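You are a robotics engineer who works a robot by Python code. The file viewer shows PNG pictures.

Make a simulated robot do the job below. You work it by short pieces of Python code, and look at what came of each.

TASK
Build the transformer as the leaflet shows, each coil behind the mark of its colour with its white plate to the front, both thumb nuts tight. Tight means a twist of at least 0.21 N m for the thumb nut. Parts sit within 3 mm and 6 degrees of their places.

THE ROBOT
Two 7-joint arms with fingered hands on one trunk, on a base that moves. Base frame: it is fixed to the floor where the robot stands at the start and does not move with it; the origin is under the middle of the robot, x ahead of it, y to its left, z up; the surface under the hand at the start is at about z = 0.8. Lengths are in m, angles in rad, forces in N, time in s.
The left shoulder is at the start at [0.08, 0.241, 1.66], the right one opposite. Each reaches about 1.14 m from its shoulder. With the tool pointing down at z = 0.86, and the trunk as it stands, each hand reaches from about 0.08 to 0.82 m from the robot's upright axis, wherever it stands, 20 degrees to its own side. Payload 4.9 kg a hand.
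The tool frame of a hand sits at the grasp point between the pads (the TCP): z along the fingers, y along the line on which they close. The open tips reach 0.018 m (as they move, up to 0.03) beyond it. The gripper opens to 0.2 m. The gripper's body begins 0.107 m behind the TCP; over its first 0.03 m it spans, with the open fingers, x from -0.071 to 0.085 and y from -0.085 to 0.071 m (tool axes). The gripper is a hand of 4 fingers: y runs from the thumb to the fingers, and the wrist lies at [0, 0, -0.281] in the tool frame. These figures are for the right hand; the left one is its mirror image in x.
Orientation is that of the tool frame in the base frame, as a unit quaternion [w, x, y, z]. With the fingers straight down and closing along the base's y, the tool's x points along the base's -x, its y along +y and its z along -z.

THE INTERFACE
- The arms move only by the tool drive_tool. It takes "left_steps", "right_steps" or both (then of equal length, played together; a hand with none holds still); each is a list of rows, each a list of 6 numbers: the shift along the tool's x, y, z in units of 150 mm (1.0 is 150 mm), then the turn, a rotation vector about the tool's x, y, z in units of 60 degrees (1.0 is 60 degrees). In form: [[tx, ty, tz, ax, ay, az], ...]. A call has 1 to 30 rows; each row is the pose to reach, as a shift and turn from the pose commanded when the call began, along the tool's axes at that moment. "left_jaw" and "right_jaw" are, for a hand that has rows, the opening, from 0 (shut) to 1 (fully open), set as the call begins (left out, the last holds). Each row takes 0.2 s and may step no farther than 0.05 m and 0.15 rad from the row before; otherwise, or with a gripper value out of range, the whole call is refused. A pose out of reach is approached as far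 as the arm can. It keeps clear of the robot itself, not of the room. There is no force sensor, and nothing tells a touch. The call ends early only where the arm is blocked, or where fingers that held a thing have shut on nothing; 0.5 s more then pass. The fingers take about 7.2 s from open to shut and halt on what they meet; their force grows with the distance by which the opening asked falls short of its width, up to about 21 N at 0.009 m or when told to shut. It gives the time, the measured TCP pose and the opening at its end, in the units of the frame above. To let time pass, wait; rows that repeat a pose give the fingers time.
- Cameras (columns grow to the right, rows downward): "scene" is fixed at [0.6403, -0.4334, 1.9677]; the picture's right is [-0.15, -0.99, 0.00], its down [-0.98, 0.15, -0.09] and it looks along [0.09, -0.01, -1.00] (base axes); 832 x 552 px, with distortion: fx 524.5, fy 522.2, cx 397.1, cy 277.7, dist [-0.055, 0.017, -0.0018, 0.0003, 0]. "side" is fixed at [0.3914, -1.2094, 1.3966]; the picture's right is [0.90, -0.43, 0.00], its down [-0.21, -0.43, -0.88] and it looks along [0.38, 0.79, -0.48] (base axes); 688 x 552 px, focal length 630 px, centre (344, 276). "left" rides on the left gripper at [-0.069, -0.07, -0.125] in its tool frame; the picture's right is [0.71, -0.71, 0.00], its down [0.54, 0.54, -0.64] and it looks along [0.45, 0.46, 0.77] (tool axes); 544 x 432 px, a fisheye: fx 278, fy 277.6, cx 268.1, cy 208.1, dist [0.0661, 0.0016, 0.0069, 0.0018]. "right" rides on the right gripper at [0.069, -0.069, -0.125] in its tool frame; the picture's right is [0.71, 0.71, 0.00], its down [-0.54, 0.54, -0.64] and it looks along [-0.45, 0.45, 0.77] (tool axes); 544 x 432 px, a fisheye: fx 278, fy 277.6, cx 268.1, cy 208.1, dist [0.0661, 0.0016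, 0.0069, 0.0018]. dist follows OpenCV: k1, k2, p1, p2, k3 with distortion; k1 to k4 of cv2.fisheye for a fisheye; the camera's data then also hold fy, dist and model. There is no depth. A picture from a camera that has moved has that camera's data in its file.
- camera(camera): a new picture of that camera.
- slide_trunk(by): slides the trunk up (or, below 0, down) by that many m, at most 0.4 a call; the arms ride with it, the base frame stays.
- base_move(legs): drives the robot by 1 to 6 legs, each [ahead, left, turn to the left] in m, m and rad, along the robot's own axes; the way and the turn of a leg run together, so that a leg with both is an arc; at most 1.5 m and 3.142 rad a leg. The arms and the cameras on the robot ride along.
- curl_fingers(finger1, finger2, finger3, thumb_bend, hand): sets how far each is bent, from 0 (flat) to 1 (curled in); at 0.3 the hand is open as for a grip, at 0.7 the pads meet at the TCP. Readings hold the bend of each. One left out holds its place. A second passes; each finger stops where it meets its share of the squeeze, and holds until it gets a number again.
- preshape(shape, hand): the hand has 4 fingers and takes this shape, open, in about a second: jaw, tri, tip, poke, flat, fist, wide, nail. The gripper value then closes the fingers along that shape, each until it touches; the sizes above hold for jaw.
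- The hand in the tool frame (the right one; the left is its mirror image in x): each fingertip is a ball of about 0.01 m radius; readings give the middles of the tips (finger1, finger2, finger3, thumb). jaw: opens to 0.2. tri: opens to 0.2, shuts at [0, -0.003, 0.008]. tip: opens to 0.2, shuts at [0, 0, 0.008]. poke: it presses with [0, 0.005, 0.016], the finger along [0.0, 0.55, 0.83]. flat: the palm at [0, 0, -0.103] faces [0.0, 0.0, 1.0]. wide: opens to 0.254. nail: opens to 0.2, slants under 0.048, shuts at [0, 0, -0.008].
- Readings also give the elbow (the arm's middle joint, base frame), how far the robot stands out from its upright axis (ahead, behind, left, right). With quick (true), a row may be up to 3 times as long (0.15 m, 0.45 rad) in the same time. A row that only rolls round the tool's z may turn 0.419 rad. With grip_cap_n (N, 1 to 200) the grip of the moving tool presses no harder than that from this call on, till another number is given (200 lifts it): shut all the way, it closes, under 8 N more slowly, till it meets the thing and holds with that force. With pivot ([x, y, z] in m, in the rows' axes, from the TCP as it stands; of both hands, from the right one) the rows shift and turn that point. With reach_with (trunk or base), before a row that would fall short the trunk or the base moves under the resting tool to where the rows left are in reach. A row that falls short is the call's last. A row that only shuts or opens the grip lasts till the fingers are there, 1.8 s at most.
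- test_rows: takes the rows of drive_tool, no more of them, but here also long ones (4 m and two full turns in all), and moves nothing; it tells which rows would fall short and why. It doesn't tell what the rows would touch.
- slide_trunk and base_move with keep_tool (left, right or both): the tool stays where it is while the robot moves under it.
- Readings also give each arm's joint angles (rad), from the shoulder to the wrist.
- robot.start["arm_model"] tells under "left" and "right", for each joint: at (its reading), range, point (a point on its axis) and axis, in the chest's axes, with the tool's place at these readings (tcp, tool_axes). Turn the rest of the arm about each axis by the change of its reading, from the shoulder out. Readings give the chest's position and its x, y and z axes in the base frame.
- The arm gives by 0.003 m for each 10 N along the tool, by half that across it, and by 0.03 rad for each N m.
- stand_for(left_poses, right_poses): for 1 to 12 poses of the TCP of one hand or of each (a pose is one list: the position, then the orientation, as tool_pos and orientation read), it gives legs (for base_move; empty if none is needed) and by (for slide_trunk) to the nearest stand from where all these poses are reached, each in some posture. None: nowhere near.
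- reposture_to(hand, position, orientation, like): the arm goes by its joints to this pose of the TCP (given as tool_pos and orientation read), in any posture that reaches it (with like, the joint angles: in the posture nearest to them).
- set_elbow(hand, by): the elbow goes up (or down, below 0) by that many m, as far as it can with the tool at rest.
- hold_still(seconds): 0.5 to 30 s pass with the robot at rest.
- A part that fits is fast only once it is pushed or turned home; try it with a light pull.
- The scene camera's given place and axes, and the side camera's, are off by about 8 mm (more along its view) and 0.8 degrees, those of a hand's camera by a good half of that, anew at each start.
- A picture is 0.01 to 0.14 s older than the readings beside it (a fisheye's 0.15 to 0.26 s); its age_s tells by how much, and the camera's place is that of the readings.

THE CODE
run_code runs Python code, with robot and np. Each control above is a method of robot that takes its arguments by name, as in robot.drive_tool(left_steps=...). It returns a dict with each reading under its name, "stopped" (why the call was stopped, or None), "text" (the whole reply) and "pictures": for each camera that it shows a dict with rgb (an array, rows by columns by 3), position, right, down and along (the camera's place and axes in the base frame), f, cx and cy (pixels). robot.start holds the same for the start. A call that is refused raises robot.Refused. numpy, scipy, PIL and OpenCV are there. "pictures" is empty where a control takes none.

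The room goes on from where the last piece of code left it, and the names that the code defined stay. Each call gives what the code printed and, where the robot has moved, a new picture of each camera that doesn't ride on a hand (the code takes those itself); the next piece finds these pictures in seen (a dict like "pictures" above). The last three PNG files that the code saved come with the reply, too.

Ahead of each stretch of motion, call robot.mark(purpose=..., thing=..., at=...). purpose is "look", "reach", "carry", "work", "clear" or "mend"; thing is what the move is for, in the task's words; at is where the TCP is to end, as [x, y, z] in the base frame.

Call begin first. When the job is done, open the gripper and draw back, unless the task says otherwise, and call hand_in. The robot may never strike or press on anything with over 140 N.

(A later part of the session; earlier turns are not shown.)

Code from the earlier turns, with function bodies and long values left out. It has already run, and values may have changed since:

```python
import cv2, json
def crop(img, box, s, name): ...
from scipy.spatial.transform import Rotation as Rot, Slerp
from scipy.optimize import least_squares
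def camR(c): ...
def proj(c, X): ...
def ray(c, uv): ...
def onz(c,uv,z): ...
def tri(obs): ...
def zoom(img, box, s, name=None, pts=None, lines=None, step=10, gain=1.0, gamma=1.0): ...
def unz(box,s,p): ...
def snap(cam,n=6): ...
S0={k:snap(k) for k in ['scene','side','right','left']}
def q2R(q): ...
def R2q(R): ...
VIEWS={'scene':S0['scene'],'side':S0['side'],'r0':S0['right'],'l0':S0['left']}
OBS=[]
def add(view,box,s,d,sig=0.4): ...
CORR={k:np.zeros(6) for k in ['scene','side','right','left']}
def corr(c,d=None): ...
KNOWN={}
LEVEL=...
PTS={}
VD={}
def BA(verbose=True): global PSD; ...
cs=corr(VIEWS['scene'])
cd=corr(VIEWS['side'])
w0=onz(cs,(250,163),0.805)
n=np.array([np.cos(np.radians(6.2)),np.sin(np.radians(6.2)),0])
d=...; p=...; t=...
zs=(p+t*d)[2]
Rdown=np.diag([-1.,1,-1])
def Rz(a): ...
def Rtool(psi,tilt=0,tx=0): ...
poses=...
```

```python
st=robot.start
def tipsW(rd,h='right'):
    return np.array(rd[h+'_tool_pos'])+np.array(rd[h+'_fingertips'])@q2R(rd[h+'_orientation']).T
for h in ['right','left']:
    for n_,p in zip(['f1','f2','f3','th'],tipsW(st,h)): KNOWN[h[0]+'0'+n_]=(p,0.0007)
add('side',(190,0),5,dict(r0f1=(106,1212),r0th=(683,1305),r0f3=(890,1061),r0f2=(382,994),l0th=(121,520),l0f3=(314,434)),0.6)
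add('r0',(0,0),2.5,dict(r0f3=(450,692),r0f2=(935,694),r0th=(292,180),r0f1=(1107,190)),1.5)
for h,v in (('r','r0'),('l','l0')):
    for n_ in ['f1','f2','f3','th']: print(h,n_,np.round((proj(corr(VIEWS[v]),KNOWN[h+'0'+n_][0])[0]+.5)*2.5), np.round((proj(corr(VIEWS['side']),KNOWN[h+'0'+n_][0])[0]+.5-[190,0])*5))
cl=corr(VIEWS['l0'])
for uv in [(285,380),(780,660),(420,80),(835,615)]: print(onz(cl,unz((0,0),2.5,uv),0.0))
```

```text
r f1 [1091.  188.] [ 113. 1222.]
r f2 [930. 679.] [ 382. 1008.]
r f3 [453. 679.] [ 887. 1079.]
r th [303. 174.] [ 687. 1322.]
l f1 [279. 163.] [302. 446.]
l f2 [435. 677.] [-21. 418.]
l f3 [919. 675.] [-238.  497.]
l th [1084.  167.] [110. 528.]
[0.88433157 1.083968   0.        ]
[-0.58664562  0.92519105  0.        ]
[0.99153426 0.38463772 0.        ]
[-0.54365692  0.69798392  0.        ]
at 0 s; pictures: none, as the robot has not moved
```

```python
for o in list(OBS):
    if o[1]=='l0f3': OBS.remove(o) if False else None
OBS[:]=[o for o in OBS if o[1]!='l0f3']
add('side',(190,0),5,dict(l0f1=(314,434)),0.6)
add('l0',(0,0),2.5,dict(l0f2=(424,672),l0f3=(916,670),l0f1=(258,140),l0th=(1082,138)),1.5)
BA(False)
print({k:np.round(PTS[k],4) for k in ['sL','sR','rN','rS','matFR']})
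robot.mark(purpose='reach',thing='red coil',at=[0.655,-0.482,1.063])
r=robot.base_move(legs=[[0.15,-0.075,0.5236]],keep_tool='right')
print(r['text'])
```

```text
scene [ 0.3  2.6 -0.2 12.3  6.5 11.3] +- [4.3 4.  2.6 3.7 3.8 2.2]
side [ 1.6 -1.4 10.5 -4.4 10.9  3.2] +- [1.8 1.7 2.9 1.9 1.8 1.9]
right [-5.8 -4.3  3.7 -3.2 -1.1  4.7] +- [0.8 0.9 0.9 2.6 2.1 2. ]
left [ 1.8  4.1  7.1 -3.6  0.4  4.3] +- [1.  1.  1.  3.7 4.  3.4]
scene rms 0.18 [] 
r0 rms 0.31 [('r0f2', [-1.2, -0.8])] [-0.  -0.   0.  -0.1 -0.   0.1]
side rms 0.23 [] 
l0 rms 0.4 [('l0th', [0.4, 1.3])] [ 0.   0.   0.  -0.1  0.   0.1]
{'sL': array([ 0.8155, -0.1228,  0.9468]), 'sR': array([ 0.8339, -0.2862,  0.9467]), 'rN': array([ 0.6942, -0.078 ,  0.8685]), 'rS': array([ 0.6194, -0.0619,  0.8685]), 'matFR': array([ 0.6583, -0.4949,  0.8091])}
clock: 4.9
left_tool_pos: [0.6969, 0.3894, 1.1231]
left_orientation: [-0.002, -0.259, 0.966, 0.0]
left_width: 0.1998
left_shape: jaw
left_bend: [0.3, 0.3, 0.3, 0.3]
left_fingertips: [[-0.1098, -0.0002, 0.0082], [0.0003, 0.1104, 0.0078], [0.1099, -0.0002, 0.0082], [0.0007, -0.1104, 0.0077]]
left_joint angles: [-0.253, 0.419, 0.026, 1.588, -0.012, -2.007, 1.794]
left_elbow: [0.3191, 0.2734, 1.2699]
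right_tool_pos: [0.6507, -0.4833, 1.0638]
right_orientation: [-0.001, -0.002, 1.0, -0.003]
right_width: 0.2001
right_shape: jaw
right_bend: [0.3, 0.3, 0.3, 0.3]
right_fingertips: [[0.1085, 0.0005, 0.0081], [-0.0001, 0.1097, 0.0084], [-0.1092, -0.0002, 0.0081], [-0.0001, -0.1103, 0.0082]]
right_joint angles: [0.838, -0.061, 0.422, 2.056, 0.026, -1.997, -2.3]
right_elbow: [0.3536, -0.2212, 1.2125]
trunk travel left (down, up): [-0.678, 0.162]
robot x, y, heading: [0.161, -0.0337, 0.52]
stands out: [0.799, 0.3, 0.333, 0.746]
chest position: [0.1648, -0.0339, 1.6607]
chest axes: [[0.8659, 0.5001, -0.0029], [-0.5001, 0.8659, 0.0016], [0.0033, 0.0, 1.0]]
at 5 s; pictures: scene, side
```

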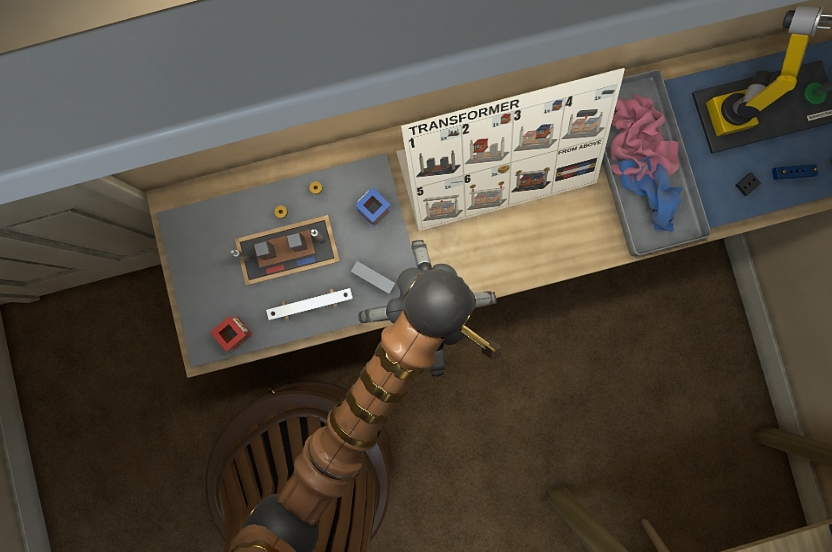

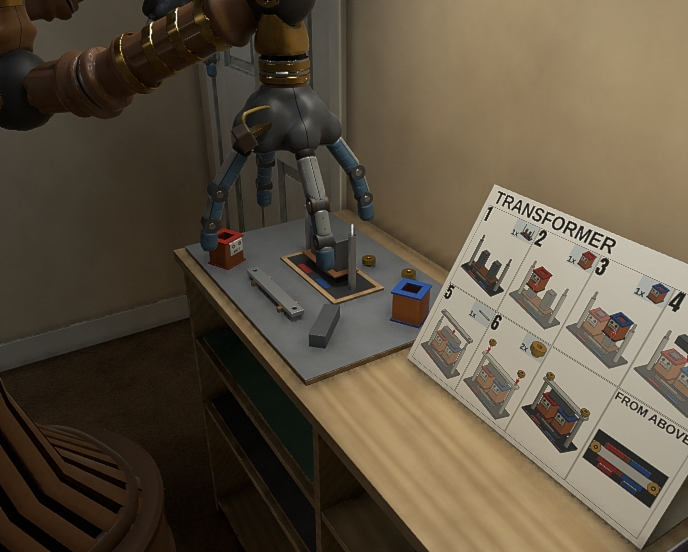

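```python
LAST=r
c=snap('right',2)
print(c['position'],camR(c))
print(S0['right']['position'],camR(S0['right']))
print(Rot.from_matrix(camR(c).T@camR(S0['right'])).as_rotvec(), c['position']-S0['right']['position'])
print(Rot.from_matrix(q2R(r['right_orientation'])@q2R(st['right_orientation']).T).as_rotvec(), np.array(r['right_tool_pos'])-st['right_tool_pos'])
# image shift
g0=S0['right']['rgb'].mean(2).astype(np.uint8); g1=c['rgb'].mean(2).astype(np.uint8)
ob=[o for o in OBS if o[0]=='r0' and o[1] in PTS and not o[1].startswith('r0')]
p0=np.array([o[2] for o in ob],np.float32)
p1,stt,err=cv2.calcOpticalFlowPyrLK(g0,g1,p0,None,winSize=(13,13),maxLevel=1)
X=np.array([PTS[o[1]] for o in ob])
def pnp(c,X,UV):
    s=least_squares(lambda d:(proj(corr(c,CORR[c['name']]+d),X)-UV).ravel(),np.zeros(6),x_scale=.001,loss='soft_l1',f_scale=.5)
    return s.x,np.sqrt(np.mean(s.fun**2))
d0=pnp(S0['right'],X,p0); d1=pnp(c,X,p1)
print(d0,d1, camR(c).T@(d1[0]-d0[0])[:3])
VIEWS['r1']=c
for o,p in zip(ob,p1): OBS.append(('r1',o[1],p.astype(float),0.5))
```

```text
[ 0.582  -0.5534  1.189 ] [[-0.71070109  0.70349119 -0.00202471]
 [ 0.53924304  0.54661344  0.64064865]
 [ 0.45179741  0.45421788 -0.7678315 ]]
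[ 0.5847 -0.5529  1.188 ] [[-0.70664516  0.70756809  0.000147  ]
 [ 0.54097231  0.54013274  0.64467479]
 [ 0.45607191  0.45563584 -0.76445693]]
[-0.00525515  0.00216738  0.00574586] [-0.0027 -0.0005  0.001 ]
[-0.00799596 -0.000004    0.00400798] [-0.0039 -0.0011  0.0008]
(array([-0.00010463,  0.00049882, -0.00015325, -0.00119928, -0.00019383,  0.00012237]), np.float64(0.23884393580301688)) (array([-0.00049013, -0.001813  ,  0.00198993,  0.00652228, -0.00072556, -0.00014659]), np.float64(9.751550070121844)) [-0.00000438 -0.00056139 -0.00312588]
at 5 s; pictures: none, as the robot has not moved
```

```python
e=proj(corr(c,CORR['right']+d1[0]),X)-p1
good=np.abs(e).max(1)<1
print(good.sum(),len(good),[(o[1],np.round(q,1)) for o,q,g in zip(ob,e,good) if not g])
d0=pnp(S0['right'],X[good],p0[good]); d1=pnp(c,X[good],p1[good]); print(d0,d1)
print(np.round((p1-p0)[good].mean(0),2), np.round((proj(corr(c),X)-proj(corr(S0['right']),X))[good].mean(0),2))
OBS[:]=[o for o in OBS if o[0]!='r1']
for o,p,g in zip(ob,p1,good):
    if g: OBS.append(('r1',o[1],p.astype(float),0.5))
# hand shift in the fixed cameras
S1={k:snap(k,3) for k in ['scene','side']}
for k,pts in (('side',[(214,225),(368,198),(360,172),(324,218),(247,135),(284,72),(221,193)]),('scene',[(362,314),(417,241),(492,296),(488,345),(437,268)])):
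    a=S0[k]['rgb'].mean(2).astype(np.uint8); b=S1[k]['rgb'].mean(2).astype(np.uint8)
    q0=np.array(pts,np.float32); q1,_,_=cv2.calcOpticalFlowPyrLK(a,b,q0,None,winSize=(11,11),maxLevel=0)
    print(k,np.round(q1-q0,2).tolist())
    print(np.round(proj(corr(VIEWS[k]),tipsW(r))-proj(corr(VIEWS[k]),tipsW(st)),2).tolist())
```

```text
40 54 [('foFL', array([17.3, 11.8])), ('lRBR', array([ 0.3, -1.1])), ('lRBL', array([13.5,  0.1])), ('lLBR', array([ 1.3, -0.8])), ('lLBL', array([32.3, -0.1])), ('lLFL', array([-1.1, -1.5])), ('sR', array([0.4, 1.7])), ('sL', array([0.4, 1.2])), ('bS', array([-1.4, -0.6])), ('bW', array([-7.6, -9.9])), ('bN', array([-26.6, -81.4])), ('yW', array([-30.8,  -5.9])), ('yN', array([ 9.1, -3.5])), ('bbS', array([-2.6,  0.8]))]
(array([-0.00012245,  0.00028612, -0.00007472, -0.00069043, -0.00023806,  0.00014803]), np.float64(0.22672128844439352)) (array([-0.00041123, -0.00078809,  0.00216518,  0.00462442, -0.00062959, -0.00030766]), np.float64(0.3522490523575856))
[-1.47  1.4 ] [-1.64  2.2 ]
side [[-2.880000114440918, -0.11999999731779099], [-2.130000114440918, -0.33000001311302185], [-2.799999952316284, 0.029999999329447746], [-2.0899999141693115, -0.3700000047683716], [-3.25, -1.5], [-17.829999923706055, -6.880000114440918], [-2.5999999046325684, -0.8600000143051147]]
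[[-2.82, 0.48], [-2.59, 0.79], [-2.29, 0.11], [-2.34, -0.3]]
scene [[0.1599999964237213, 1.5199999809265137], [0.11999999731779099, 1.6100000143051147], [0.23000000417232513, 0.7300000190734863], [0.019999999552965164, 1.5399999618530273], [23.149999618530273, 5.25]]
[[1.27, 2.16], [1.0, 2.37], [0.74, 2.05], [1.12, 1.82]]
at 5 s; pictures: none, as the robot has not moved
```

```python
import inspect
CMD=[np.array(r['right_tool_pos'])*0.5+0.5*(c['position']+np.array([0.069,0.069,-0.125])), Rot.from_matrix(np.array([q2R(r['right_orientation']),Rdown])).mean().as_matrix()]
LOG=[]
def densify(wps,blend=0.03):
    # wps: list of (p,R); corners are rounded by smoothing along the way
    P=[np.array(w[0],float) for w in wps]; Rs=Rot.from_matrix(np.array([w[1] for w in wps]))
    L=[max(np.linalg.norm(P[i+1]-P[i]),(Rs[i+1]*Rs[i].inv()).magnitude()/3.0,1e-6) for i in range(len(P)-1)]
    s=np.r_[0,np.cumsum(L)]; sl=Slerp(s,Rs); P=np.array(P)
    lin=lambda t:np.array([np.interp(t,s,P[:,k]) for k in range(3)])
    def at(t):
        t=min(max(t,0),s[-1]); p=lin(t)
        for i in range(1,len(s)-1):
            b=min(blend,L[i-1]/2,L[i]/2)
            if abs(t-s[i])<b:
                u=(t-s[i]+b)/(2*b); p=(1-u)**2*lin(s[i]-b)+2*u*(1-u)*P[i]+u*u*lin(s[i]+b)
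        return p,sl(t).as_matrix()
    return at,s[-1]
def plan(wps,step=0.04,blend=0.03,n=None,ease=True,start=None):
    at,L=densify([tuple(start or CMD)]+list(wps),blend)
    if n is None: n=int(np.ceil(L/step))+(1 if ease else 0)
    w=np.ones(n)
    if ease and n>=3: w[0]=w[-1]=0.5
    t=np.cumsum(w)/w.sum()*L
    return [at(x) for x in t]
def torows(poses):
    p0,R0=CMD
    return [list(map(float,np.r_[R0.T@(p-p0)/0.15,Rot.from_matrix(R0.T@R).as_rotvec()/np.radians(60)])) for p,R in poses]
def show(r):
    R=q2R(r['right_orientation'])
    print('t',r['clock'],'stopped',r['stopped'],'pos',r['right_tool_pos'],'err mm',np.round((r['right_tool_pos']-CMD[0])*1000,1),'mrad',np.round(Rot.from_matrix(R@CMD[1].T).as_rotvec()*1000,1))
    print(' w',r['right_width'],r['right_shape'],r['right_bend'],r['right_fingertips']); print(' q',r['right_joint angles'],'elbow',r['right_elbow'],'chest',r['chest position'])
def drive(poses,jaw=None,**kw):
    global LAST
    if jaw is not None: kw['right_jaw']=float(jaw)
    r=robot.drive_tool(right_steps=torows(poses),**kw)
    CMD[0],CMD[1]=np.array(poses[-1][0]),np.array(poses[-1][1]); LAST=r
    LOG.append((CMD[0].copy(),CMD[1].copy(),{k:v for k,v in r.items() if k!='pictures'}))
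    show(r)
    if r['stopped']: print(r['text'])
    return r
def test(poses): print(robot.test_rows(right_steps=torows(poses))['text'])
def view(name,n=3):
    c=snap('right',n); c['cmd']=(CMD[0].copy(),CMD[1].copy()); c['rd']={k:v for k,v in LAST.items() if k!='pictures'}; VIEWS[name]=c; return c
rc=np.mean([PTS[k] for k in ['rN','rE','rS','rW','riN','riE','riS','riW']],0)
def sqyaw(ks):
    P=np.array([PTS[k] for k in ks]); a=(P[0]+P[1]-P[2]-P[3])[:2]; b=(P[0]-P[1]+P[3]-P[2])[:2]
    return np.degrees(np.arctan2(a[1],a[0])),np.degrees(np.arctan2(b[1],b[0])),np.linalg.norm(a)/2,np.linalg.norm(b)/2
print(rc,sqyaw(['rN','rE','rS','rW']),sqyaw(['bN','bW','bS','bE']))
Rg=Rtool(33,-15); 
pin=rc+np.array([0,0,0.055]); tgt=pin-Rg@[0,0,0.012]
ps=plan([([0.65,-0.16,1.02],Rtool(27,-12)),(tgt,Rg)],blend=0.08)
print(len(ps),tgt); test(ps)
robot.mark(purpose='reach',thing='red coil',at=tgt.tolist())
r=robot.preshape(shape='tip',hand='right'); show(r)
r=drive(ps,jaw=0.45)
c=view('r2'); zoom(c['rgb'],(0,0,544,432),2,'a.png',step=50)
```

```text
[ 0.65686175 -0.0697352   0.8684994 ] (np.float64(-56.6258218050125), np.float64(33.2939600894016), np.float64(0.054508846026667), np.float64(0.05359834123206812)) (np.float64(37.72328805992113), np.float64(-52.217714984793105), np.float64(0.05422505429137869), np.float64(0.05334119859695422))
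13 [ 0.65425699 -0.07142676  0.93509051]
every row is in reach
right fingertips at the last pose, as now bent (base frame): [[0.566, -0.127, 0.899], [0.594, 0.022, 0.927], [0.742, -0.012, 0.955], [0.714, -0.162, 0.927]]
t 5.8 stopped None pos [0.6504, -0.483, 1.064] err mm [-0.4  0.9  0.1] mrad [-3.  1.  2.]
 w 0.2001 tip [0.0, 0.3, 0.0, 0.3] [[0.1432, -0.0006, -0.0123], [-0.0001, 0.1097, 0.0084], [-0.1438, 0.0002, -0.0122], [-0.0001, -0.1103, 0.0082]]
 q [0.838, -0.061, 0.422, 2.056, 0.026, -1.997, -2.299] elbow [0.3536, -0.2212, 1.2125] chest [0.1643, -0.0337, 1.6607]
t 14.1 stopped None pos [0.652, -0.0712, 0.9338] err mm [-2.3  0.2 -1.3] mrad [1.  2.8 0.9]
 w 0.0912 tip [0.0, 0.52, 0.0, 0.52] [[0.1444, -0.0009, -0.0104], [-0.0004, 0.0549, 0.0082], [-0.1439, 0.0003, -0.0113], [-0.0004, -0.0545, 0.0082]]
 q [-0.709, -0.559, 0.476, 2.042, 0.185, -1.281, -1.328] elbow [0.2982, -0.4007, 1.2592] chest [0.1641, -0.0324, 1.6589]
at 14 s; pictures: scene, side, a.png
```

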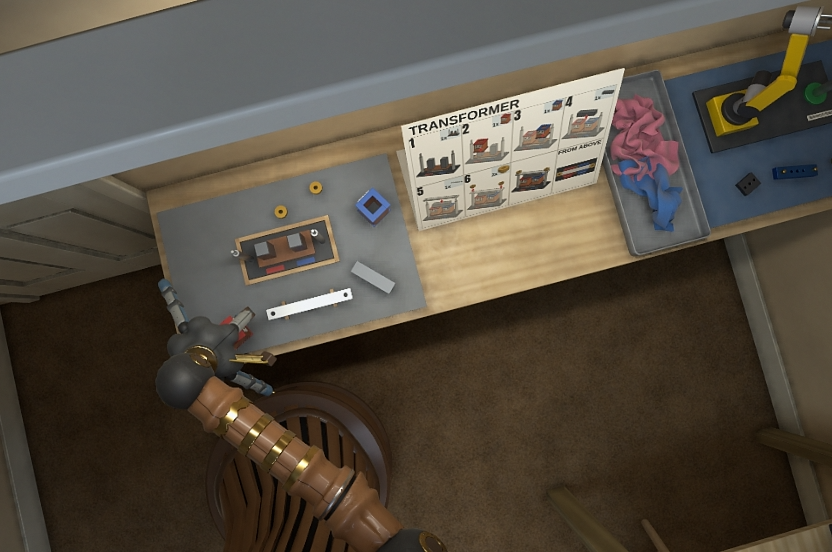

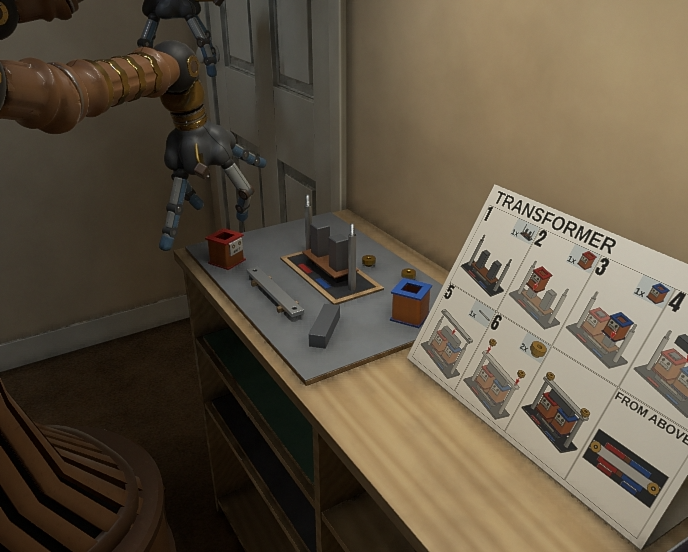

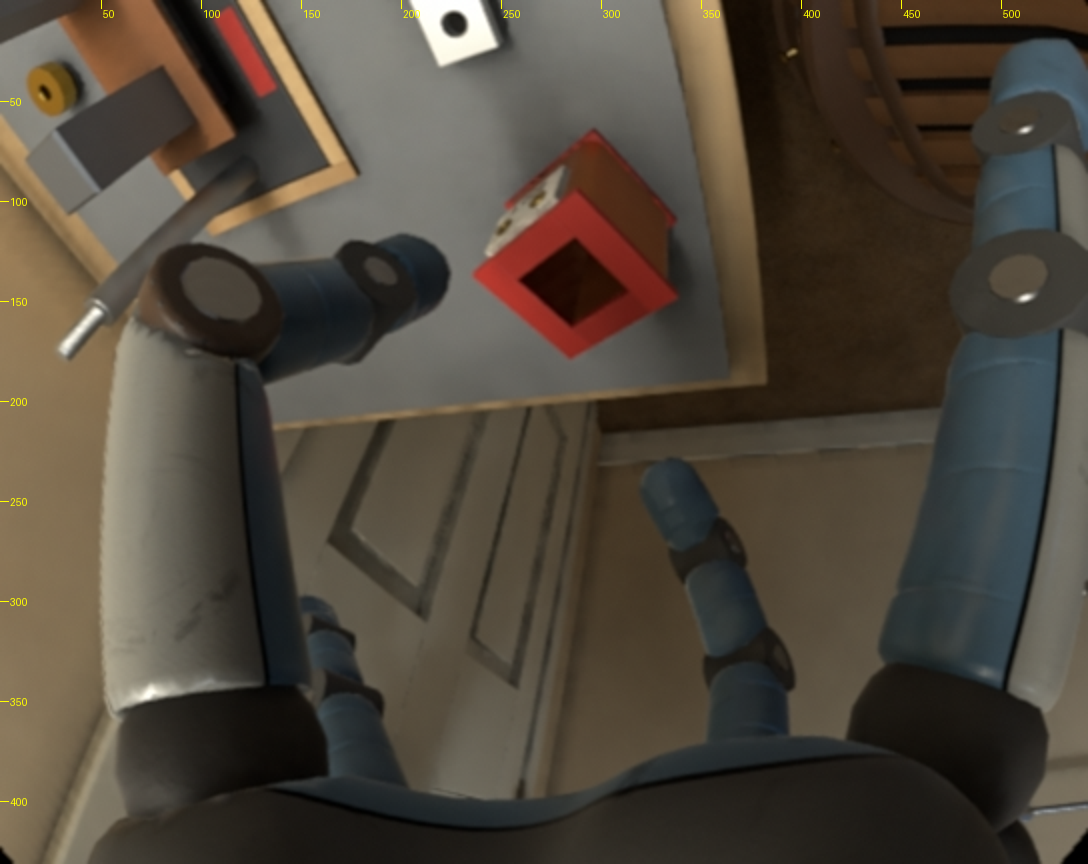

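```python
S2={k:snap(k,3) for k in ['scene','side']}
zoom(c['rgb'],(170,0,400,280),5,'a.png',gain=1.3,step=20)
zoom(c['rgb'],(0,0,190,190),7,'b.png',gain=1.4,step=20)
zoom(S2['side']['rgb'],(150,140,390,310),6,'c.png',gain=1.6,step=20)
```

```text
at 14 s; pictures: a.png, b.png, c.png
```

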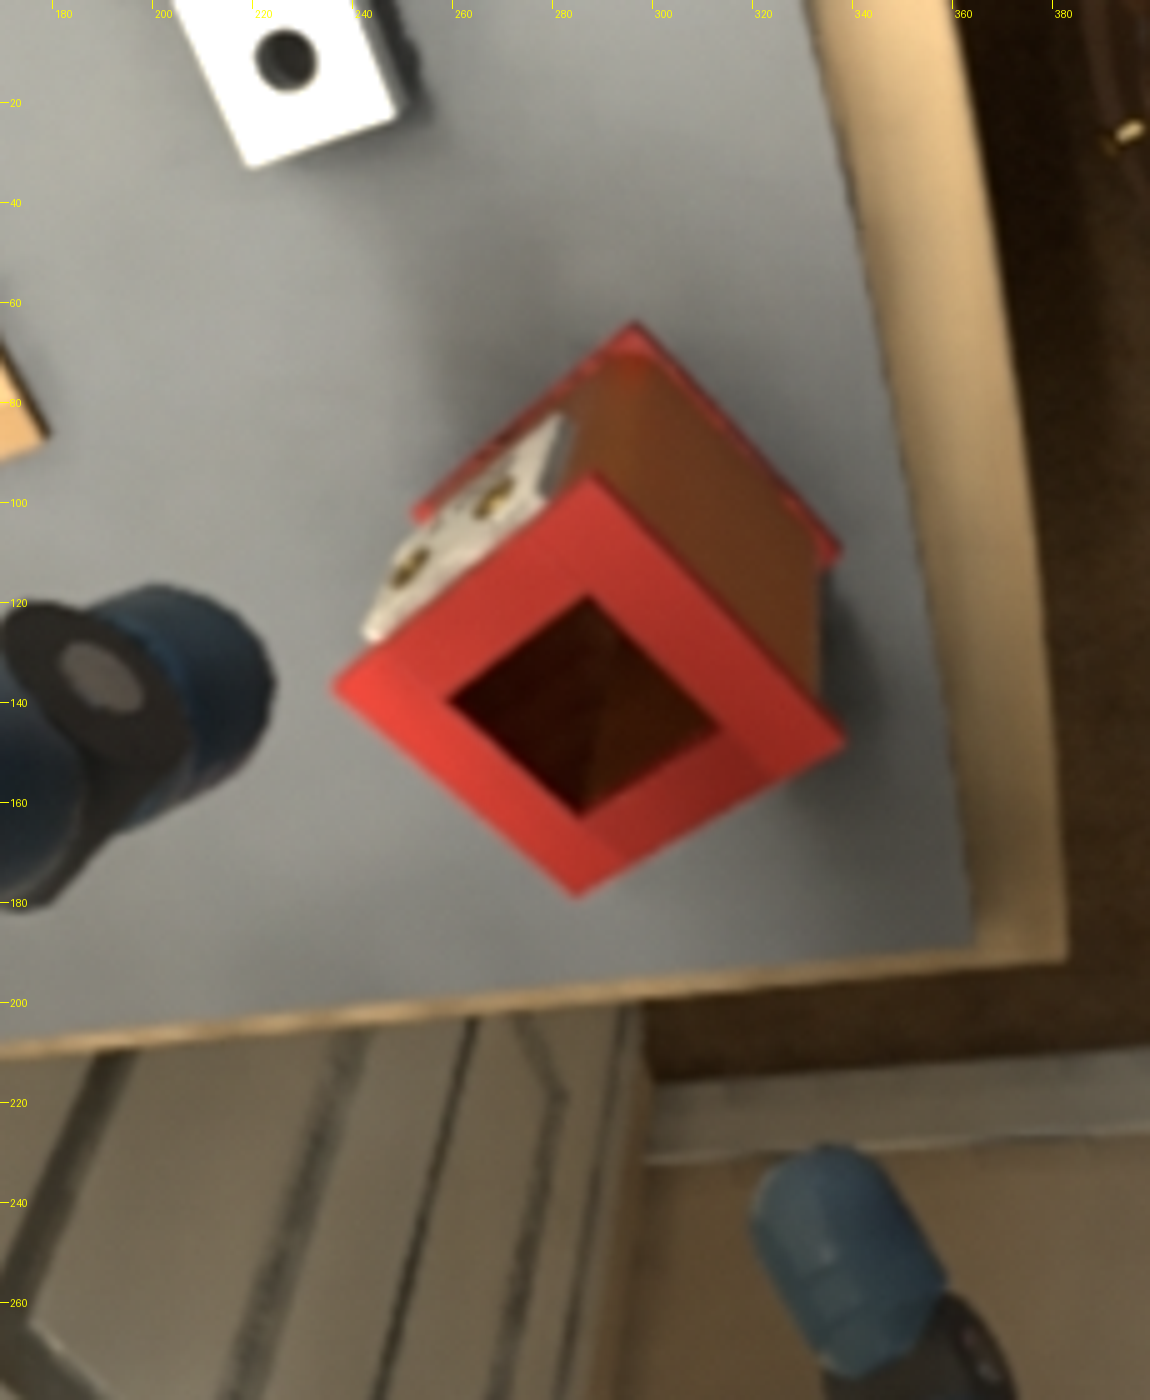

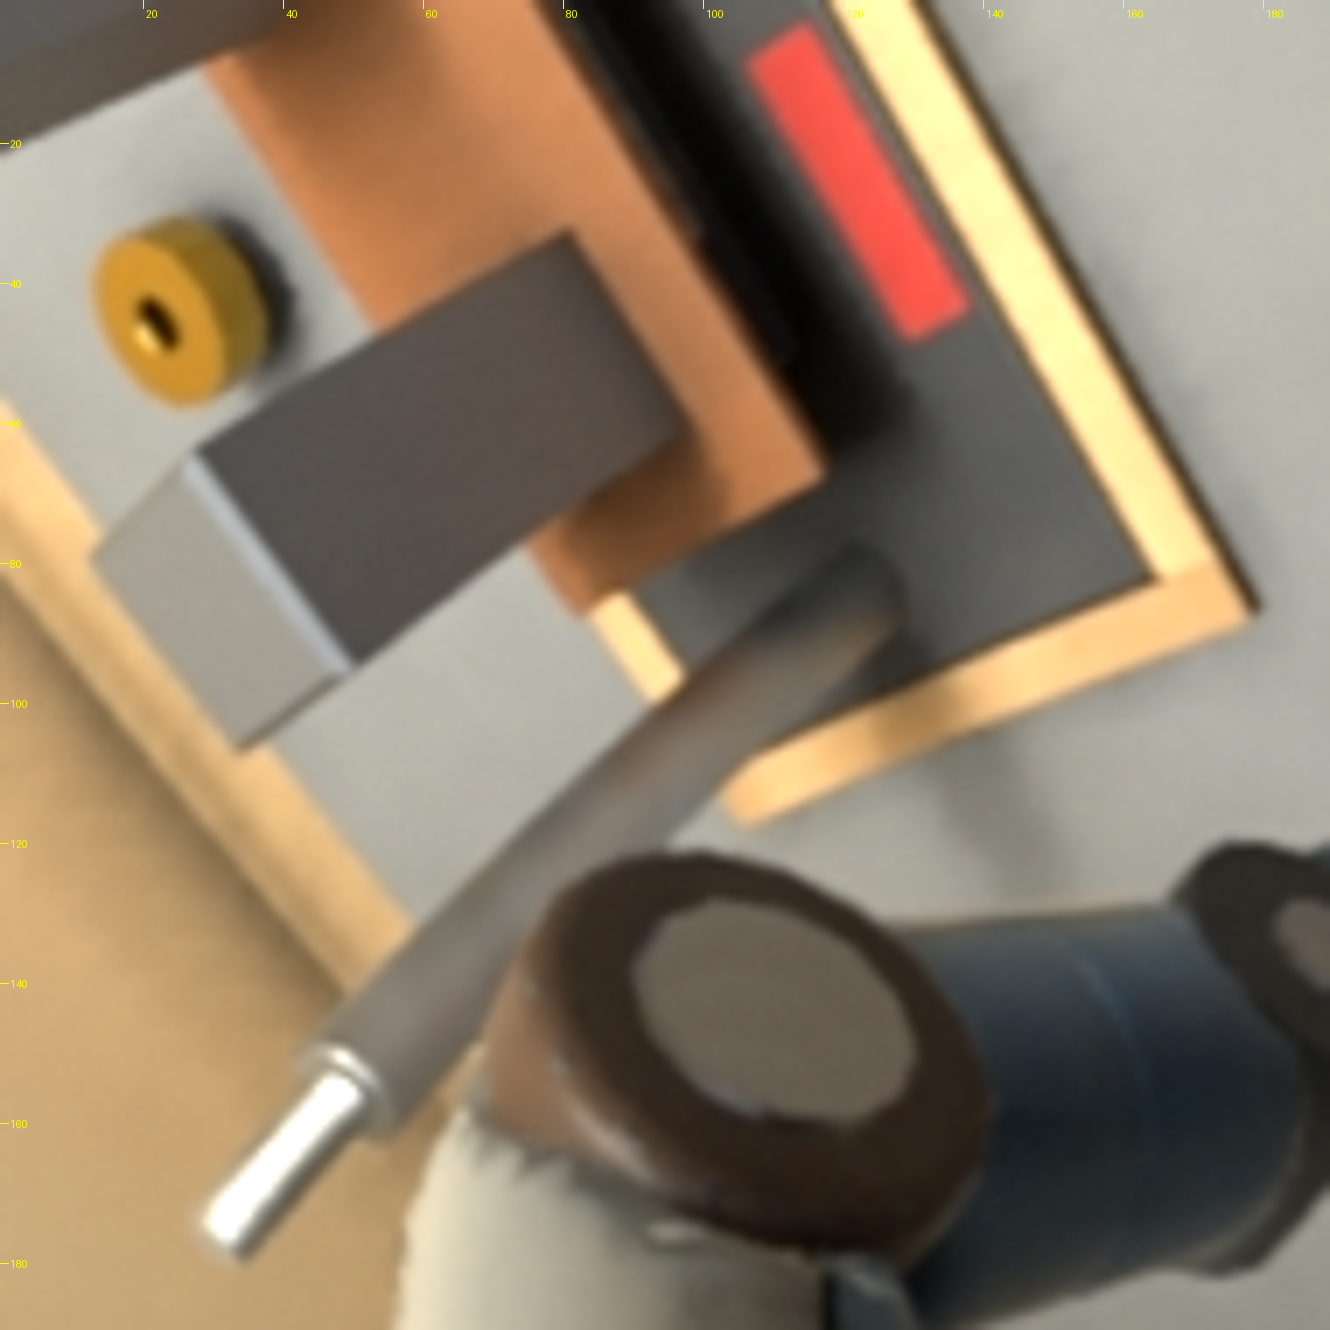

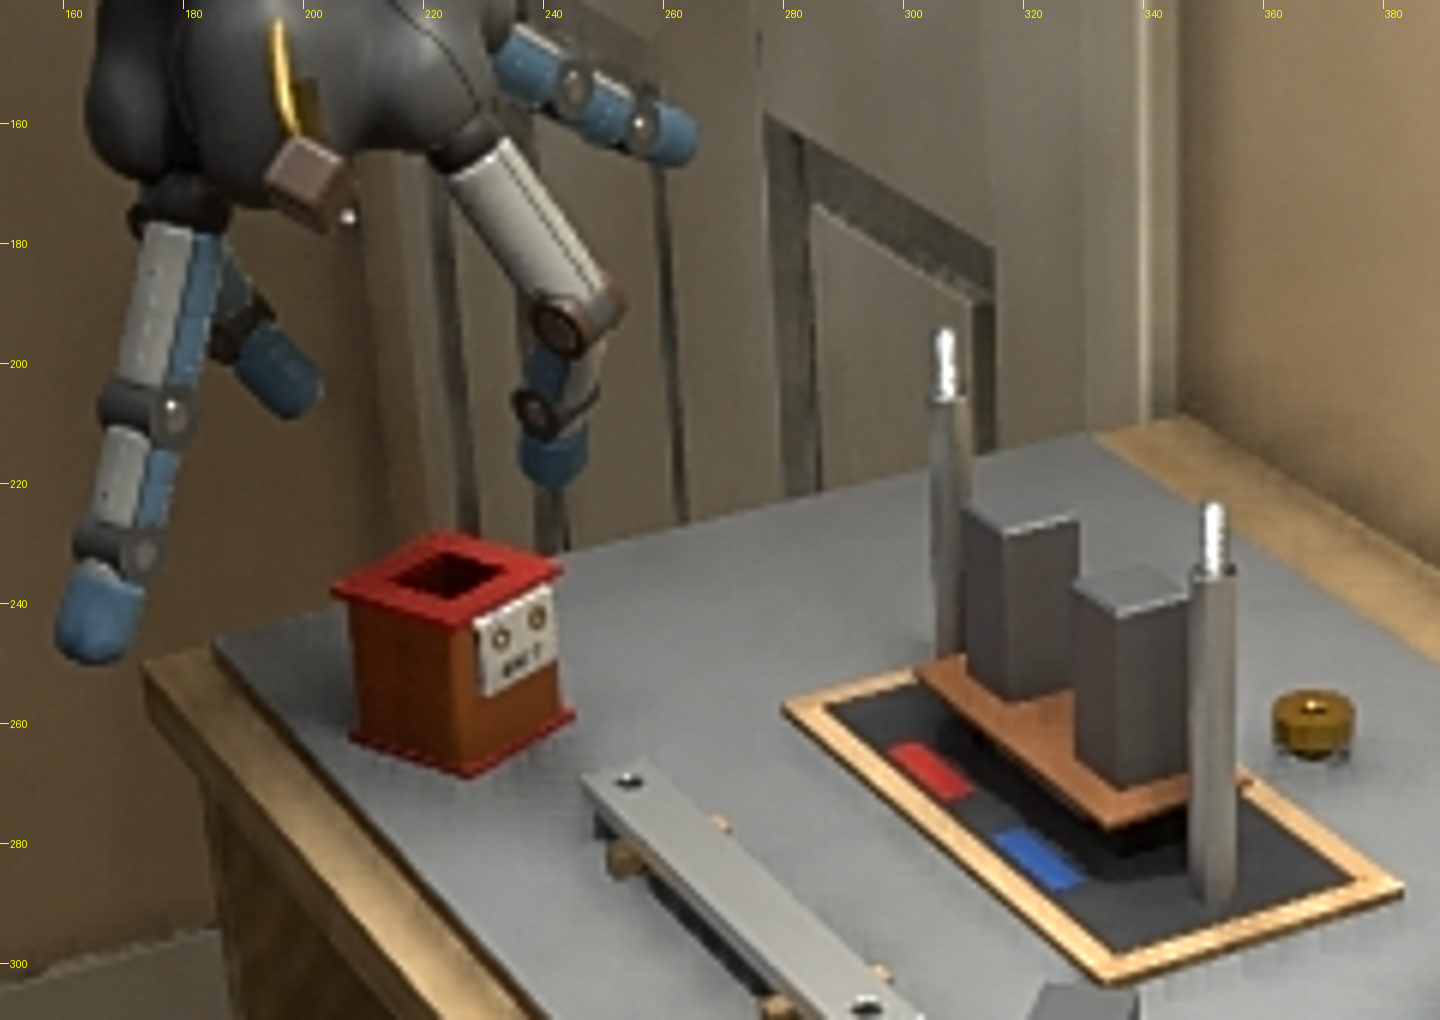

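```python
add('r2',(170,0),5,dict(rE=(591,477),rS=(848,743),rW=(577,901),rN=(328,687),riE=(588,593),riS=(722,728),riW=(580,820),riN=(444,700),hL=(286,60),cBL=(249,169),cFL=(398,117),matFL=(975,946),tabFL=(1068,960)),0.35)
add('r2',(0,0),7,dict(foFL=(1252,616),foBL=(748,828),fiFL=(1158,580),pFL=(826,474),pBL=(583,616),mr=(859,182),n1=(157,326),lLFR=(192,455),lLFL=(353,672),lLBL=(238,753),lLBR=(88,558),sL=(220,1240),shL=(348,1090),lLbFR=(572,229),lLbFL=(693,422)),0.4)
add('side',(150,140),6,dict(sL=(946,330),shL=(947,399),rS=(330,586),rW=(437,531),riS=(394,580),riE=(451,595),riN=(503,566),riW=(446,551),lLFL=(963,509),lLFR=(1003,531),lLBR=(1080,515),lRFL=(1074,582),lRFR=(1118,612),lRBL=(1144,565),lLbFR=(1007,703),matBL=(1088,432)),0.45)
add('scene',(0,0),3,dict(matBL=(470,638)),0.6)
for n_,p in zip(['f1','f2','f3','th'],tipsW(LAST)): KNOWN['r2'+n_]=(p,0.0015)
add('side',(150,140),6,dict(r2f1=(96,626),r2th=(553,457),r2f2=(291,387),r2f3=(668,138)),0.7)
for k in list(KNOWN): KNOWN[k]=(KNOWN[k][0],0.0015)
# tips in the hand camera are tied to the tool frame
OBS[:]=[o for o in OBS if not(o[0]=='r0' and o[1] in KNOWN)]
Cn=np.array([0.069,-0.069,-0.125])
Rn=np.array([[0.7071,0.7071,0],[-0.5404,0.5404,-0.6449],[-0.456,0.456,0.7643]])
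for v,rd in (('r0',st),('r1',LOG and dict(right_tool_pos=[0.6507,-0.4833,1.0638],right_orientation=[-0.001,-0.002,1.0,-0.003])),('r2',LAST)):
    R=q2R(rd['right_orientation']); print(np.round(R.T@(VIEWS[v]['position']-rd['right_tool_pos']),4), np.round(camR(VIEWS[v])@R,4).tolist())
```

```text
[ 0.0702 -0.0704 -0.125 ] [[0.7066, 0.7076, 0.0027], [-0.5397, 0.5414, -0.6447], [-0.4576, 0.4541, 0.7645]]
[ 0.0692 -0.0706 -0.1246] [[0.7079, 0.7063, -0.0008], [-0.5401, 0.5406, -0.645], [-0.4552, 0.457, 0.7642]]
[ 0.0687 -0.0702 -0.126 ] [[0.7072, 0.707, -0.0022], [-0.5434, 0.5415, -0.6415], [-0.4523, 0.4548, 0.7672]]
at 14 s; pictures: none, as the robot has not moved
```

```python
Cn=np.array([0.0695,-0.0695,-0.125]); u_,s_,vt_=np.linalg.svd(Rn); Rn=u_@vt_
CT=dict(S0['right']); CT.update(position=Cn,right=Rn[0],down=Rn[1],along=Rn[2]); CT.pop('rgb')
TOBS=[([-0.11,0,0.008],unz((0,0),2.5,(450,692)),1.2),([0,0.11,0.008],unz((0,0),2.5,(935,694)),1.2),([0,-0.11,0.008],unz((0,0),2.5,(292,180)),2),([0.11,0,0.008],unz((0,0),2.5,(1107,190)),2),
      ([0,0.055,0.008],unz((170,0),5,(829,1222)),1.2),([0,-0.055,0.008],unz((170,0),5,(172,686)),1.5)]
def toolof(c):
    R=camR(c).T@Rn; return np.array(c['position'])-R@Cn,R
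def camat(p,R,d=None):
    ct=corr(CT,CORR['right'] if d is None else d); c=dict(ct)
    c['position']=p+R@ct['position']; c['right'],c['down'],c['along']=camR(ct)@R.T
    return c
def vtool(v,dv=None):
    p,R=toolof(VIEWS[v])
    if dv is None: dv=VD.get(v,np.zeros(6))
    return p+dv[:3],Rot.from_rotvec(dv[3:]).as_matrix()@R
def vcam(v,C=None,dv=None):
    C=C or CORR; c=VIEWS[v]
    if c['name']=='right': return camat(*vtool(v,dv),C['right'])
    return corr(c,C[c['name']])
VD={}
def BA(verbose=False):
    cnt={}
    for v,k,uv,s in OBS: cnt.setdefault(k,[]).append((v,uv))
    lv=set(sum(LEVEL,[]))
    names=[k for k in cnt if len(cnt[k])>=2 or k in KNOWN or k in lv]
    X0=[]
    for k in names:
        if k in KNOWN: X0.append(KNOWN[k][0])
        elif k in PTS: X0.append(PTS[k])
        elif len(cnt[k])>=2: X0.append(tri([(vcam(v),uv) for v,uv in cnt[k]])[0])
        else: X0.append(onz(vcam(cnt[k][0][0]),cnt[k][0][1],0.83))
    cams=list(CORR); idx={k:i for i,k in enumerate(names)}
    byv={}
    for v,k,uv,s in OBS:
        if k in idx: byv.setdefault(v,[]).append((idx[k],uv,s))
    hv=[v for v in byv if VIEWS[v]['name']=='right']
    byv={v:(np.array([a[0] for a in L]),np.array([a[1] for a in L]),np.array([a[2] for a in L])) for v,L in byv.items()}
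    n0=24+6*len(hv)
    TP=np.array([t[0] for t in TOBS]);TU=np.array([t[1] for t in TOBS]);TS=np.array([t[2] for t in TOBS])
    def unpack(x): return {c:x[6*i:6*i+6] for i,c in enumerate(cams)},{v:x[24+6*i:30+6*i] for i,v in enumerate(hv)},x[n0:].reshape(-1,3)
    def f(x):
        C,V,X=unpack(x); r=[]
        for v,(I,UV,S) in byv.items(): r.append(((proj(vcam(v,C,V.get(v)),X[I])-UV)/S[:,None]).ravel())
        for c in cams: r.append(C[c]/(np.array([.006,.006,.010,.009,.009,.009])*(1 if c in('scene','side') else .7)))
        for v in hv: r.append(V[v]/np.array([.0008]*3+[.002]*3))
        r.append(((proj(corr(CT,C['right']),TP)-TU)/TS[:,None]).ravel())
        for k,(p,s) in KNOWN.items():
            if k in idx: r.append((X[idx[k]]-p)/s)
        for L in LEVEL:
            z=np.array([X[idx[k],2] for k in L if k in idx]); r.append((z-z.mean())/.0002)
        return np.concatenate(r)
    x0=np.concatenate([np.concatenate([CORR[c] for c in cams]),np.concatenate([VD.get(v,np.zeros(6)) for v in hv]),np.ravel(X0)])
    s=least_squares(f,x0,x_scale=.001,max_nfev=6)
    s=least_squares(f,s.x,x_scale=.001,loss='soft_l1',f_scale=2.,max_nfev=8)
    C,V,X=unpack(s.x)
    for c in cams: CORR[c]=C[c].copy()
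    VD.update(V)
    sd=np.sqrt(np.diag(np.linalg.pinv(s.jac.T@s.jac)))
    for k in names: PTS[k]=X[idx[k]].copy()
    for i,c in enumerate(cams[:3]): print(c,np.round(CORR[c]*1000,1),'+-',np.round(sd[6*i:6*i+6]*1000,1))
    for v,(I,UV,S) in byv.items():
        e=proj(vcam(v),X[I])-UV
        print(v,'rms',np.round(np.sqrt((e**2).mean()),2),[(names[i],np.round(q,1).tolist()) for i,q in zip(I,e) if np.abs(q).max()>1], np.round(V[v]*1000,1) if v in V else '')
    print('tips',np.round(proj(corr(CT),TP)-TU,1).tolist())
    if verbose:
        for k in names: print(k,np.round(PTS[k],4),np.round(sd[n0+3*idx[k]:n0+3*idx[k]+3]*1000,1))
LEVEL[1].append('matBL'); LEVEL.append(['pFL','pFR','pBL','lLbFR','lLbFL'])
BA()
rc=np.mean([PTS[k] for k in ['rN','rE','rS','rW','riN','riE','riS','riW']],0)
print(rc,sqyaw(['rN','rE','rS','rW']),sqyaw(['riN','riE','riS','riW']))
p,R=vtool('r2'); print(p,CMD[0],Rot.from_matrix(R@CMD[1].T).as_rotvec())
for k in ['sL','sR','shL','pFL','matFL','lLFR','n1','n2','hL','hR','yN','ybE']: print(k,np.round(PTS[k],4))
```

```text
scene [ 0.8  2.2 -1.6 12.5  5.6  8.9] +- [3.5 3.6 2.2 3.3 3.2 2. ]
side [-0.6 -1.7  7.8 -4.1  8.1  2.6] +- [1.8 1.6 2.4 1.6 1.7 1.6]
right [-6.3 -5.2  3.5 -1.8  1.5  2.5] +- [0.5 0.6 0.7 2.3 1.9 1.9]
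scene rms 0.21 [] 
r0 rms 0.26 [] [-0.6 -0.4  0.9 -0.4  0.4  0.6]
side rms 0.32 [('riS', [-1.3, 0.1]), ('riN', [1.2, 0.4])] 
l0 rms 0.27 [] 
r1 rms 0.3 [] [ 0.6  0.7  0.1  1.5 -0.6  0. ]
r2 rms 0.14 [] [-0.3 -0.2 -1.1 -0.6 -0.3 -0.1]
tips [[-0.9, -0.2], [-0.7, -1.2], [0.4, -1.1], [0.8, -0.9], [-0.9, 0.3], [0.4, 2.5]]
[ 0.65776004 -0.07092292  0.86915513] (np.float64(-56.904497823254275), np.float64(33.01582839616579), np.float64(0.054437103259973856), np.float64(0.05388995554691203)) (np.float64(-56.938295240142054), np.float64(33.34735792378556), np.float64(0.028522050106863518), np.float64(0.028857718830799017))
[ 0.6522337  -0.07207574  0.93326316] [ 0.65425699 -0.07142676  0.93509051] [-0.00352098  0.00563283  0.00049204]
sL [ 0.8162 -0.1244  0.9479]
sR [ 0.8341 -0.288   0.9478]
shL [ 0.816  -0.1249  0.9259]
pFL [ 0.7915 -0.1468  0.8403]
matFL [0.5965 0.0385 0.8101]
lLFR [ 0.8093 -0.1863  0.902 ]
n1 [ 0.911  -0.2052  0.8273]
n2 [ 0.9536 -0.2895  0.8273]
hL [ 0.6887 -0.1611  0.8278]
hR [ 0.7072 -0.324   0.8278]
yN [ 0.7771 -0.3591  0.8348]
ybE [ 0.7172 -0.4356  0.8119]
at 14 s; pictures: none, as the robot has not moved
```

```python
def rebase(v):
    p,R=vtool(v); print('rebase',np.round((p-CMD[0])*1000,1),np.round(Rot.from_matrix(R@CMD[1].T).as_rotvec()*1000,1)); CMD[0],CMD[1]=p,R
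rebase('r2')
def dirz(a): return np.array([np.cos(np.radians(a)),np.sin(np.radians(a)),0])
Z=np.array([0,0,1.])
Rg=Rtool(33.1,-15)
pin=rc+dirz(-56.9)*0.0012-0.011*Z; tgt=pin-Rg@[0,0,0.008]
robot.mark(purpose='reach',thing='red coil',at=tgt.tolist())
r=drive(plan([(tgt,Rg)],step=0.02),jaw=0.37)
r=drive([tuple(CMD)],jaw=0.0,grip_cap_n=14)
c=view('r3'); zoom(c['rgb'],(130,60,430,320),4,'a.png',step=20,gain=1.3)
```

```text
rebase [-2.  -0.6 -1.8] [-3.5  5.6  0.5]
t 15.5 stopped None pos [0.6583, -0.0735, 0.8672] err mm [ 1.6 -0.4  1.3] mrad [-1.1 -4.3 -1. ]
 w 0.0731 tip [0.0, 0.57, 0.0, 0.55] [[0.1422, -0.0003, -0.0101], [-0.0003, 0.0419, 0.0069], [-0.1433, -0.0001, -0.011], [-0.0004, -0.0471, 0.0084]]
 q [-0.716, -0.52, 0.464, 1.859, 0.161, -1.133, -1.339] elbow [0.3054, -0.3862, 1.2558] chest [0.1643, -0.0329, 1.6589]
t 18.2 stopped None pos [0.6572, -0.0708, 0.8666] err mm [0.5 2.3 0.7] mrad [ 0.9 -3.7 -0.8]
 w 0.0498 tip [0.15, 0.65, 0.16, 0.55] [[0.132, 0.0, -0.0023], [-0.0003, 0.0234, 0.0078], [-0.1283, 0.0005, -0.0002], [-0.0001, -0.0481, 0.0086]]
 q [-0.716, -0.52, 0.463, 1.861, 0.161, -1.133, -1.339] elbow [0.3054, -0.3862, 1.2558] chest [0.1641, -0.0326, 1.6589]
at 18 s; pictures: scene, side, a.png
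```

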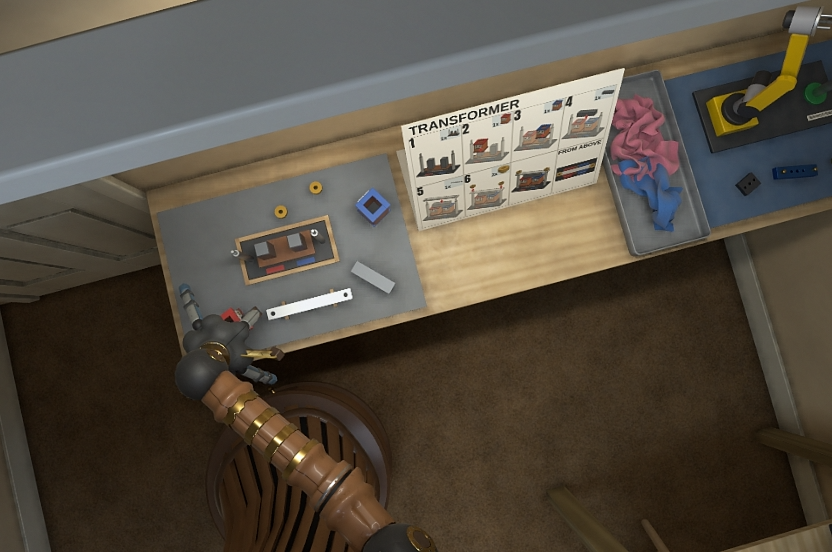

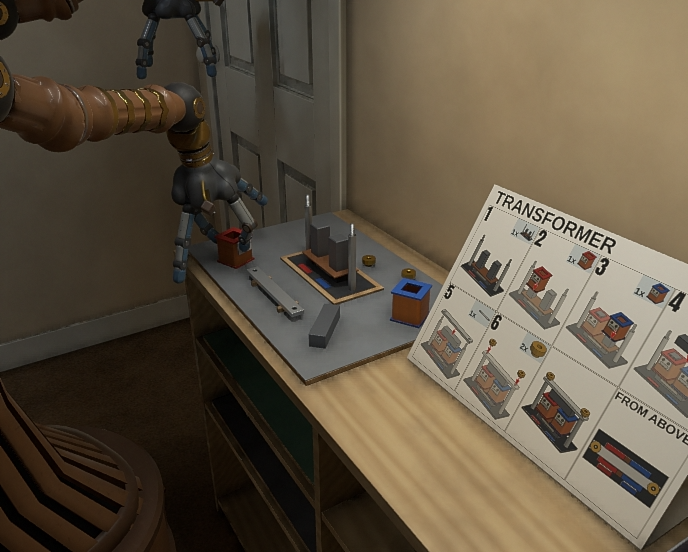

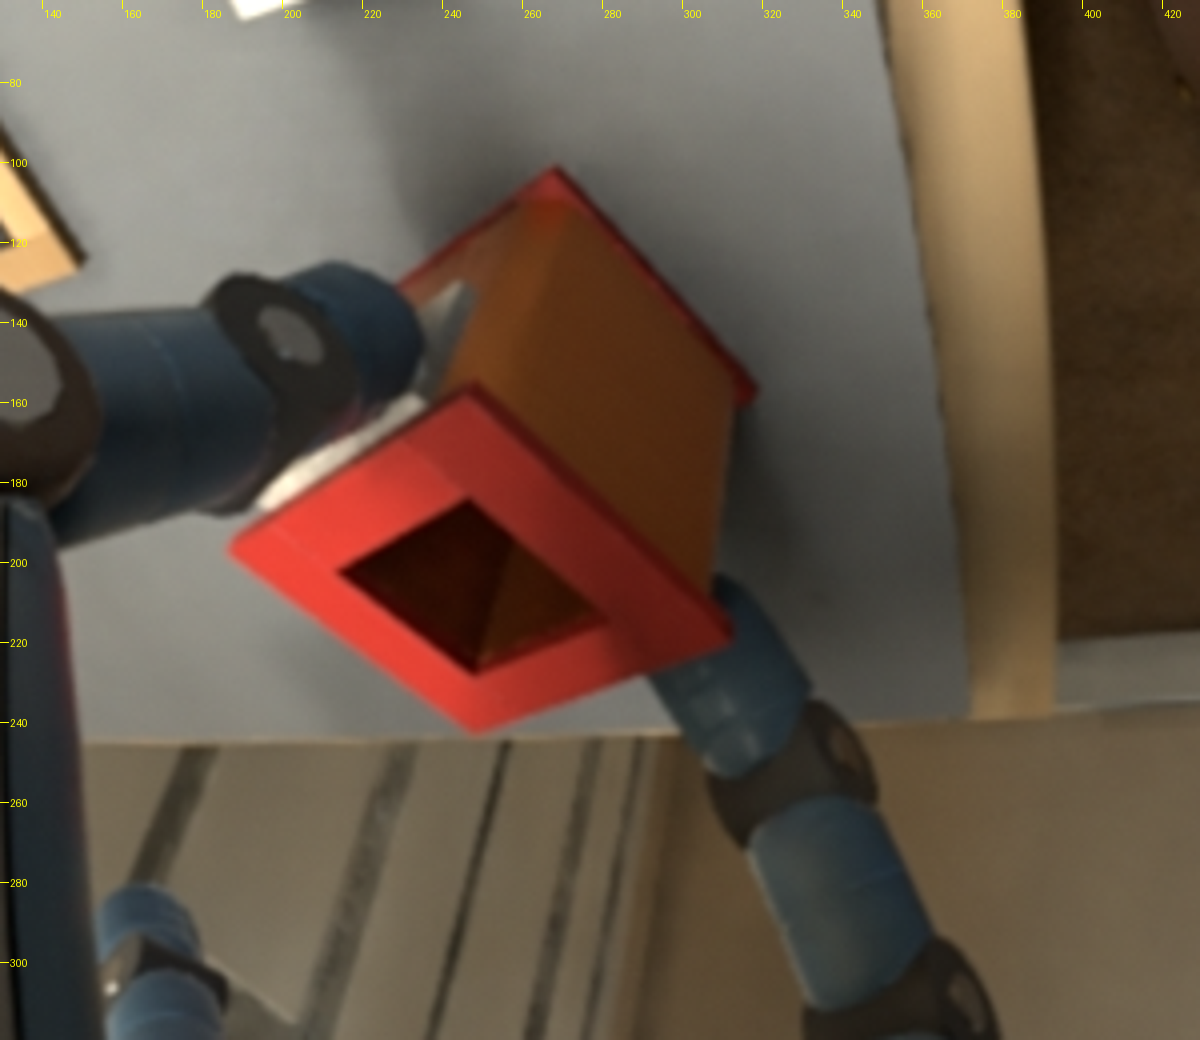

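```python
a_=0.027; b_=0.0143; H=0.059
# coil frame: origin at the top centre, x toward the plate, z up
CM=dict(N=[a_,a_,0],E=[a_,-a_,0],S=[-a_,-a_,0],W=[-a_,a_,0],iN=[b_,b_,0],iE=[b_,-b_,0],iS=[-b_,-b_,0],iW=[-b_,b_,0],bN=[a_,a_,-H],bE=[a_,-a_,-H],bS=[-a_,-a_,-H],bW=[-a_,a_,-H])
def fitpose(obs,M,p0,R0,prior=None):
    def f(x):
        R=Rot.from_rotvec(x[3:]).as_matrix()@R0
        r=[(proj(c,p0+x[:3]+R@np.array(M[k]))[0]-uv) for c,k,uv in obs]
        if prior is not None: r.append(x/prior*0.35)
        return np.concatenate(r)
    s=least_squares(f,np.zeros(6),x_scale=.001)
    sd=0.35*np.sqrt(np.diag(np.linalg.pinv(s.jac.T@s.jac)))
    print('res',np.round(s.fun[:2*len(obs)],1).reshape(-1,2).tolist(),'sd',np.round(sd*1000,1))
    return p0+s.x[:3],Rot.from_rotvec(s.x[3:]).as_matrix()@R0
def ob(c,box,s,d): return [(c,k,unz(box,s,p)) for k,p in d.items()]
def eul(R): return np.round(Rot.from_matrix(R).as_euler('ZYX',degrees=True),2)
p,R=fitpose(ob(vcam('r2'),(170,0),5,dict(E=(591,477),S=(848,743),W=(577,901),N=(328,687),iE=(588,593),iS=(722,728),iW=(580,820),iN=(444,700),bE=(636,319),bS=(845,548))),CM,rc,Rz(-57)); print(p,eul(R))
add('r3',(130,60),4,dict(matFL=(972,716),tabFL=(1055,716),foFL=(82,272),cBL=(241,20)),0.5)
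BA()
p,R=fitpose(ob(vcam('r3'),(130,60),4,dict(E=(468,391),S=(733,644),W=(477,736),N=(225,550),iE=(469,497),iS=(611,624),iW=(475,677),iN=(335,572),bE=(557,164),bS=(760,388))),CM,rc,Rz(-57)); print(p,eul(R))
pt,Rt=vtool('r3'); print(Rt.T@(p-pt))
s=snap('side',3); zoom(s['rgb'],(160,160,300,300),8,'a.png',gain=1.8)
zoom(c['rgb'],(0,0,544,432),2,'b.png',step=50,gain=1.3)
```

```text
res [[-0.0, -0.6], [-0.4, 0.2], [-0.2, 0.3], [0.2, 0.5], [-0.2, 0.1], [0.0, 0.1], [-0.2, -0.2], [0.5, -0.0], [0.4, -0.1], [-0.2, -0.3]] sd [0.1 0.3 0.5 4.1 3.9 3.4]
[ 0.65785429 -0.07075997  0.86893999] [-56.86   0.73   0.56]
scene [ 0.9  2.5 -1.4 12.1  5.7  8.7] +- [3.5 3.6 2.1 3.3 3.2 1.9]
side [-0.8 -1.7  7.8 -4.1  7.8  2.7] +- [1.8 1.6 2.3 1.5 1.6 1.6]
right [-6.2 -5.2  3.5 -1.8  1.8  2.3] +- [0.5 0.6 0.7 2.2 1.8 1.9]
scene rms 0.21 [] 
r0 rms 0.26 [] [-0.6 -0.4  0.8 -0.4  0.3  0.7]
side rms 0.32 [('riS', [-1.3, 0.1]), ('riN', [1.2, 0.4])] 
l0 rms 0.27 [] 
r1 rms 0.3 [] [ 0.6  0.7  0.1  1.4 -0.7  0.1]
r2 rms 0.16 [] [-0.1 -0.3 -1.1 -0.7 -0.4  0.3]
r3 rms 0.3 [] [-0.4  0.2  0.   0.1  0.3 -0.6]
tips [[-1.0, -0.2], [-0.7, -1.2], [0.3, -1.1], [0.7, -1.0], [-0.9, 0.3], [0.3, 2.5]]
res [[-0.1, 0.1], [0.0, -0.3], [-0.7, 0.7], [0.3, 0.6], [0.0, 0.1], [-0.5, -0.8], [-0.5, 0.2], [0.8, 0.1], [0.7, -0.3], [0.0, -0.5]] sd [0.1 0.2 0.2 3.1 2.9 2.9]
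[ 0.67623387 -0.07286759  0.86805096] [-60.33   0.75   0.63]
[-0.01546299 -0.01071781  0.00351983]
at 18 s; pictures: a.png, b.png
```

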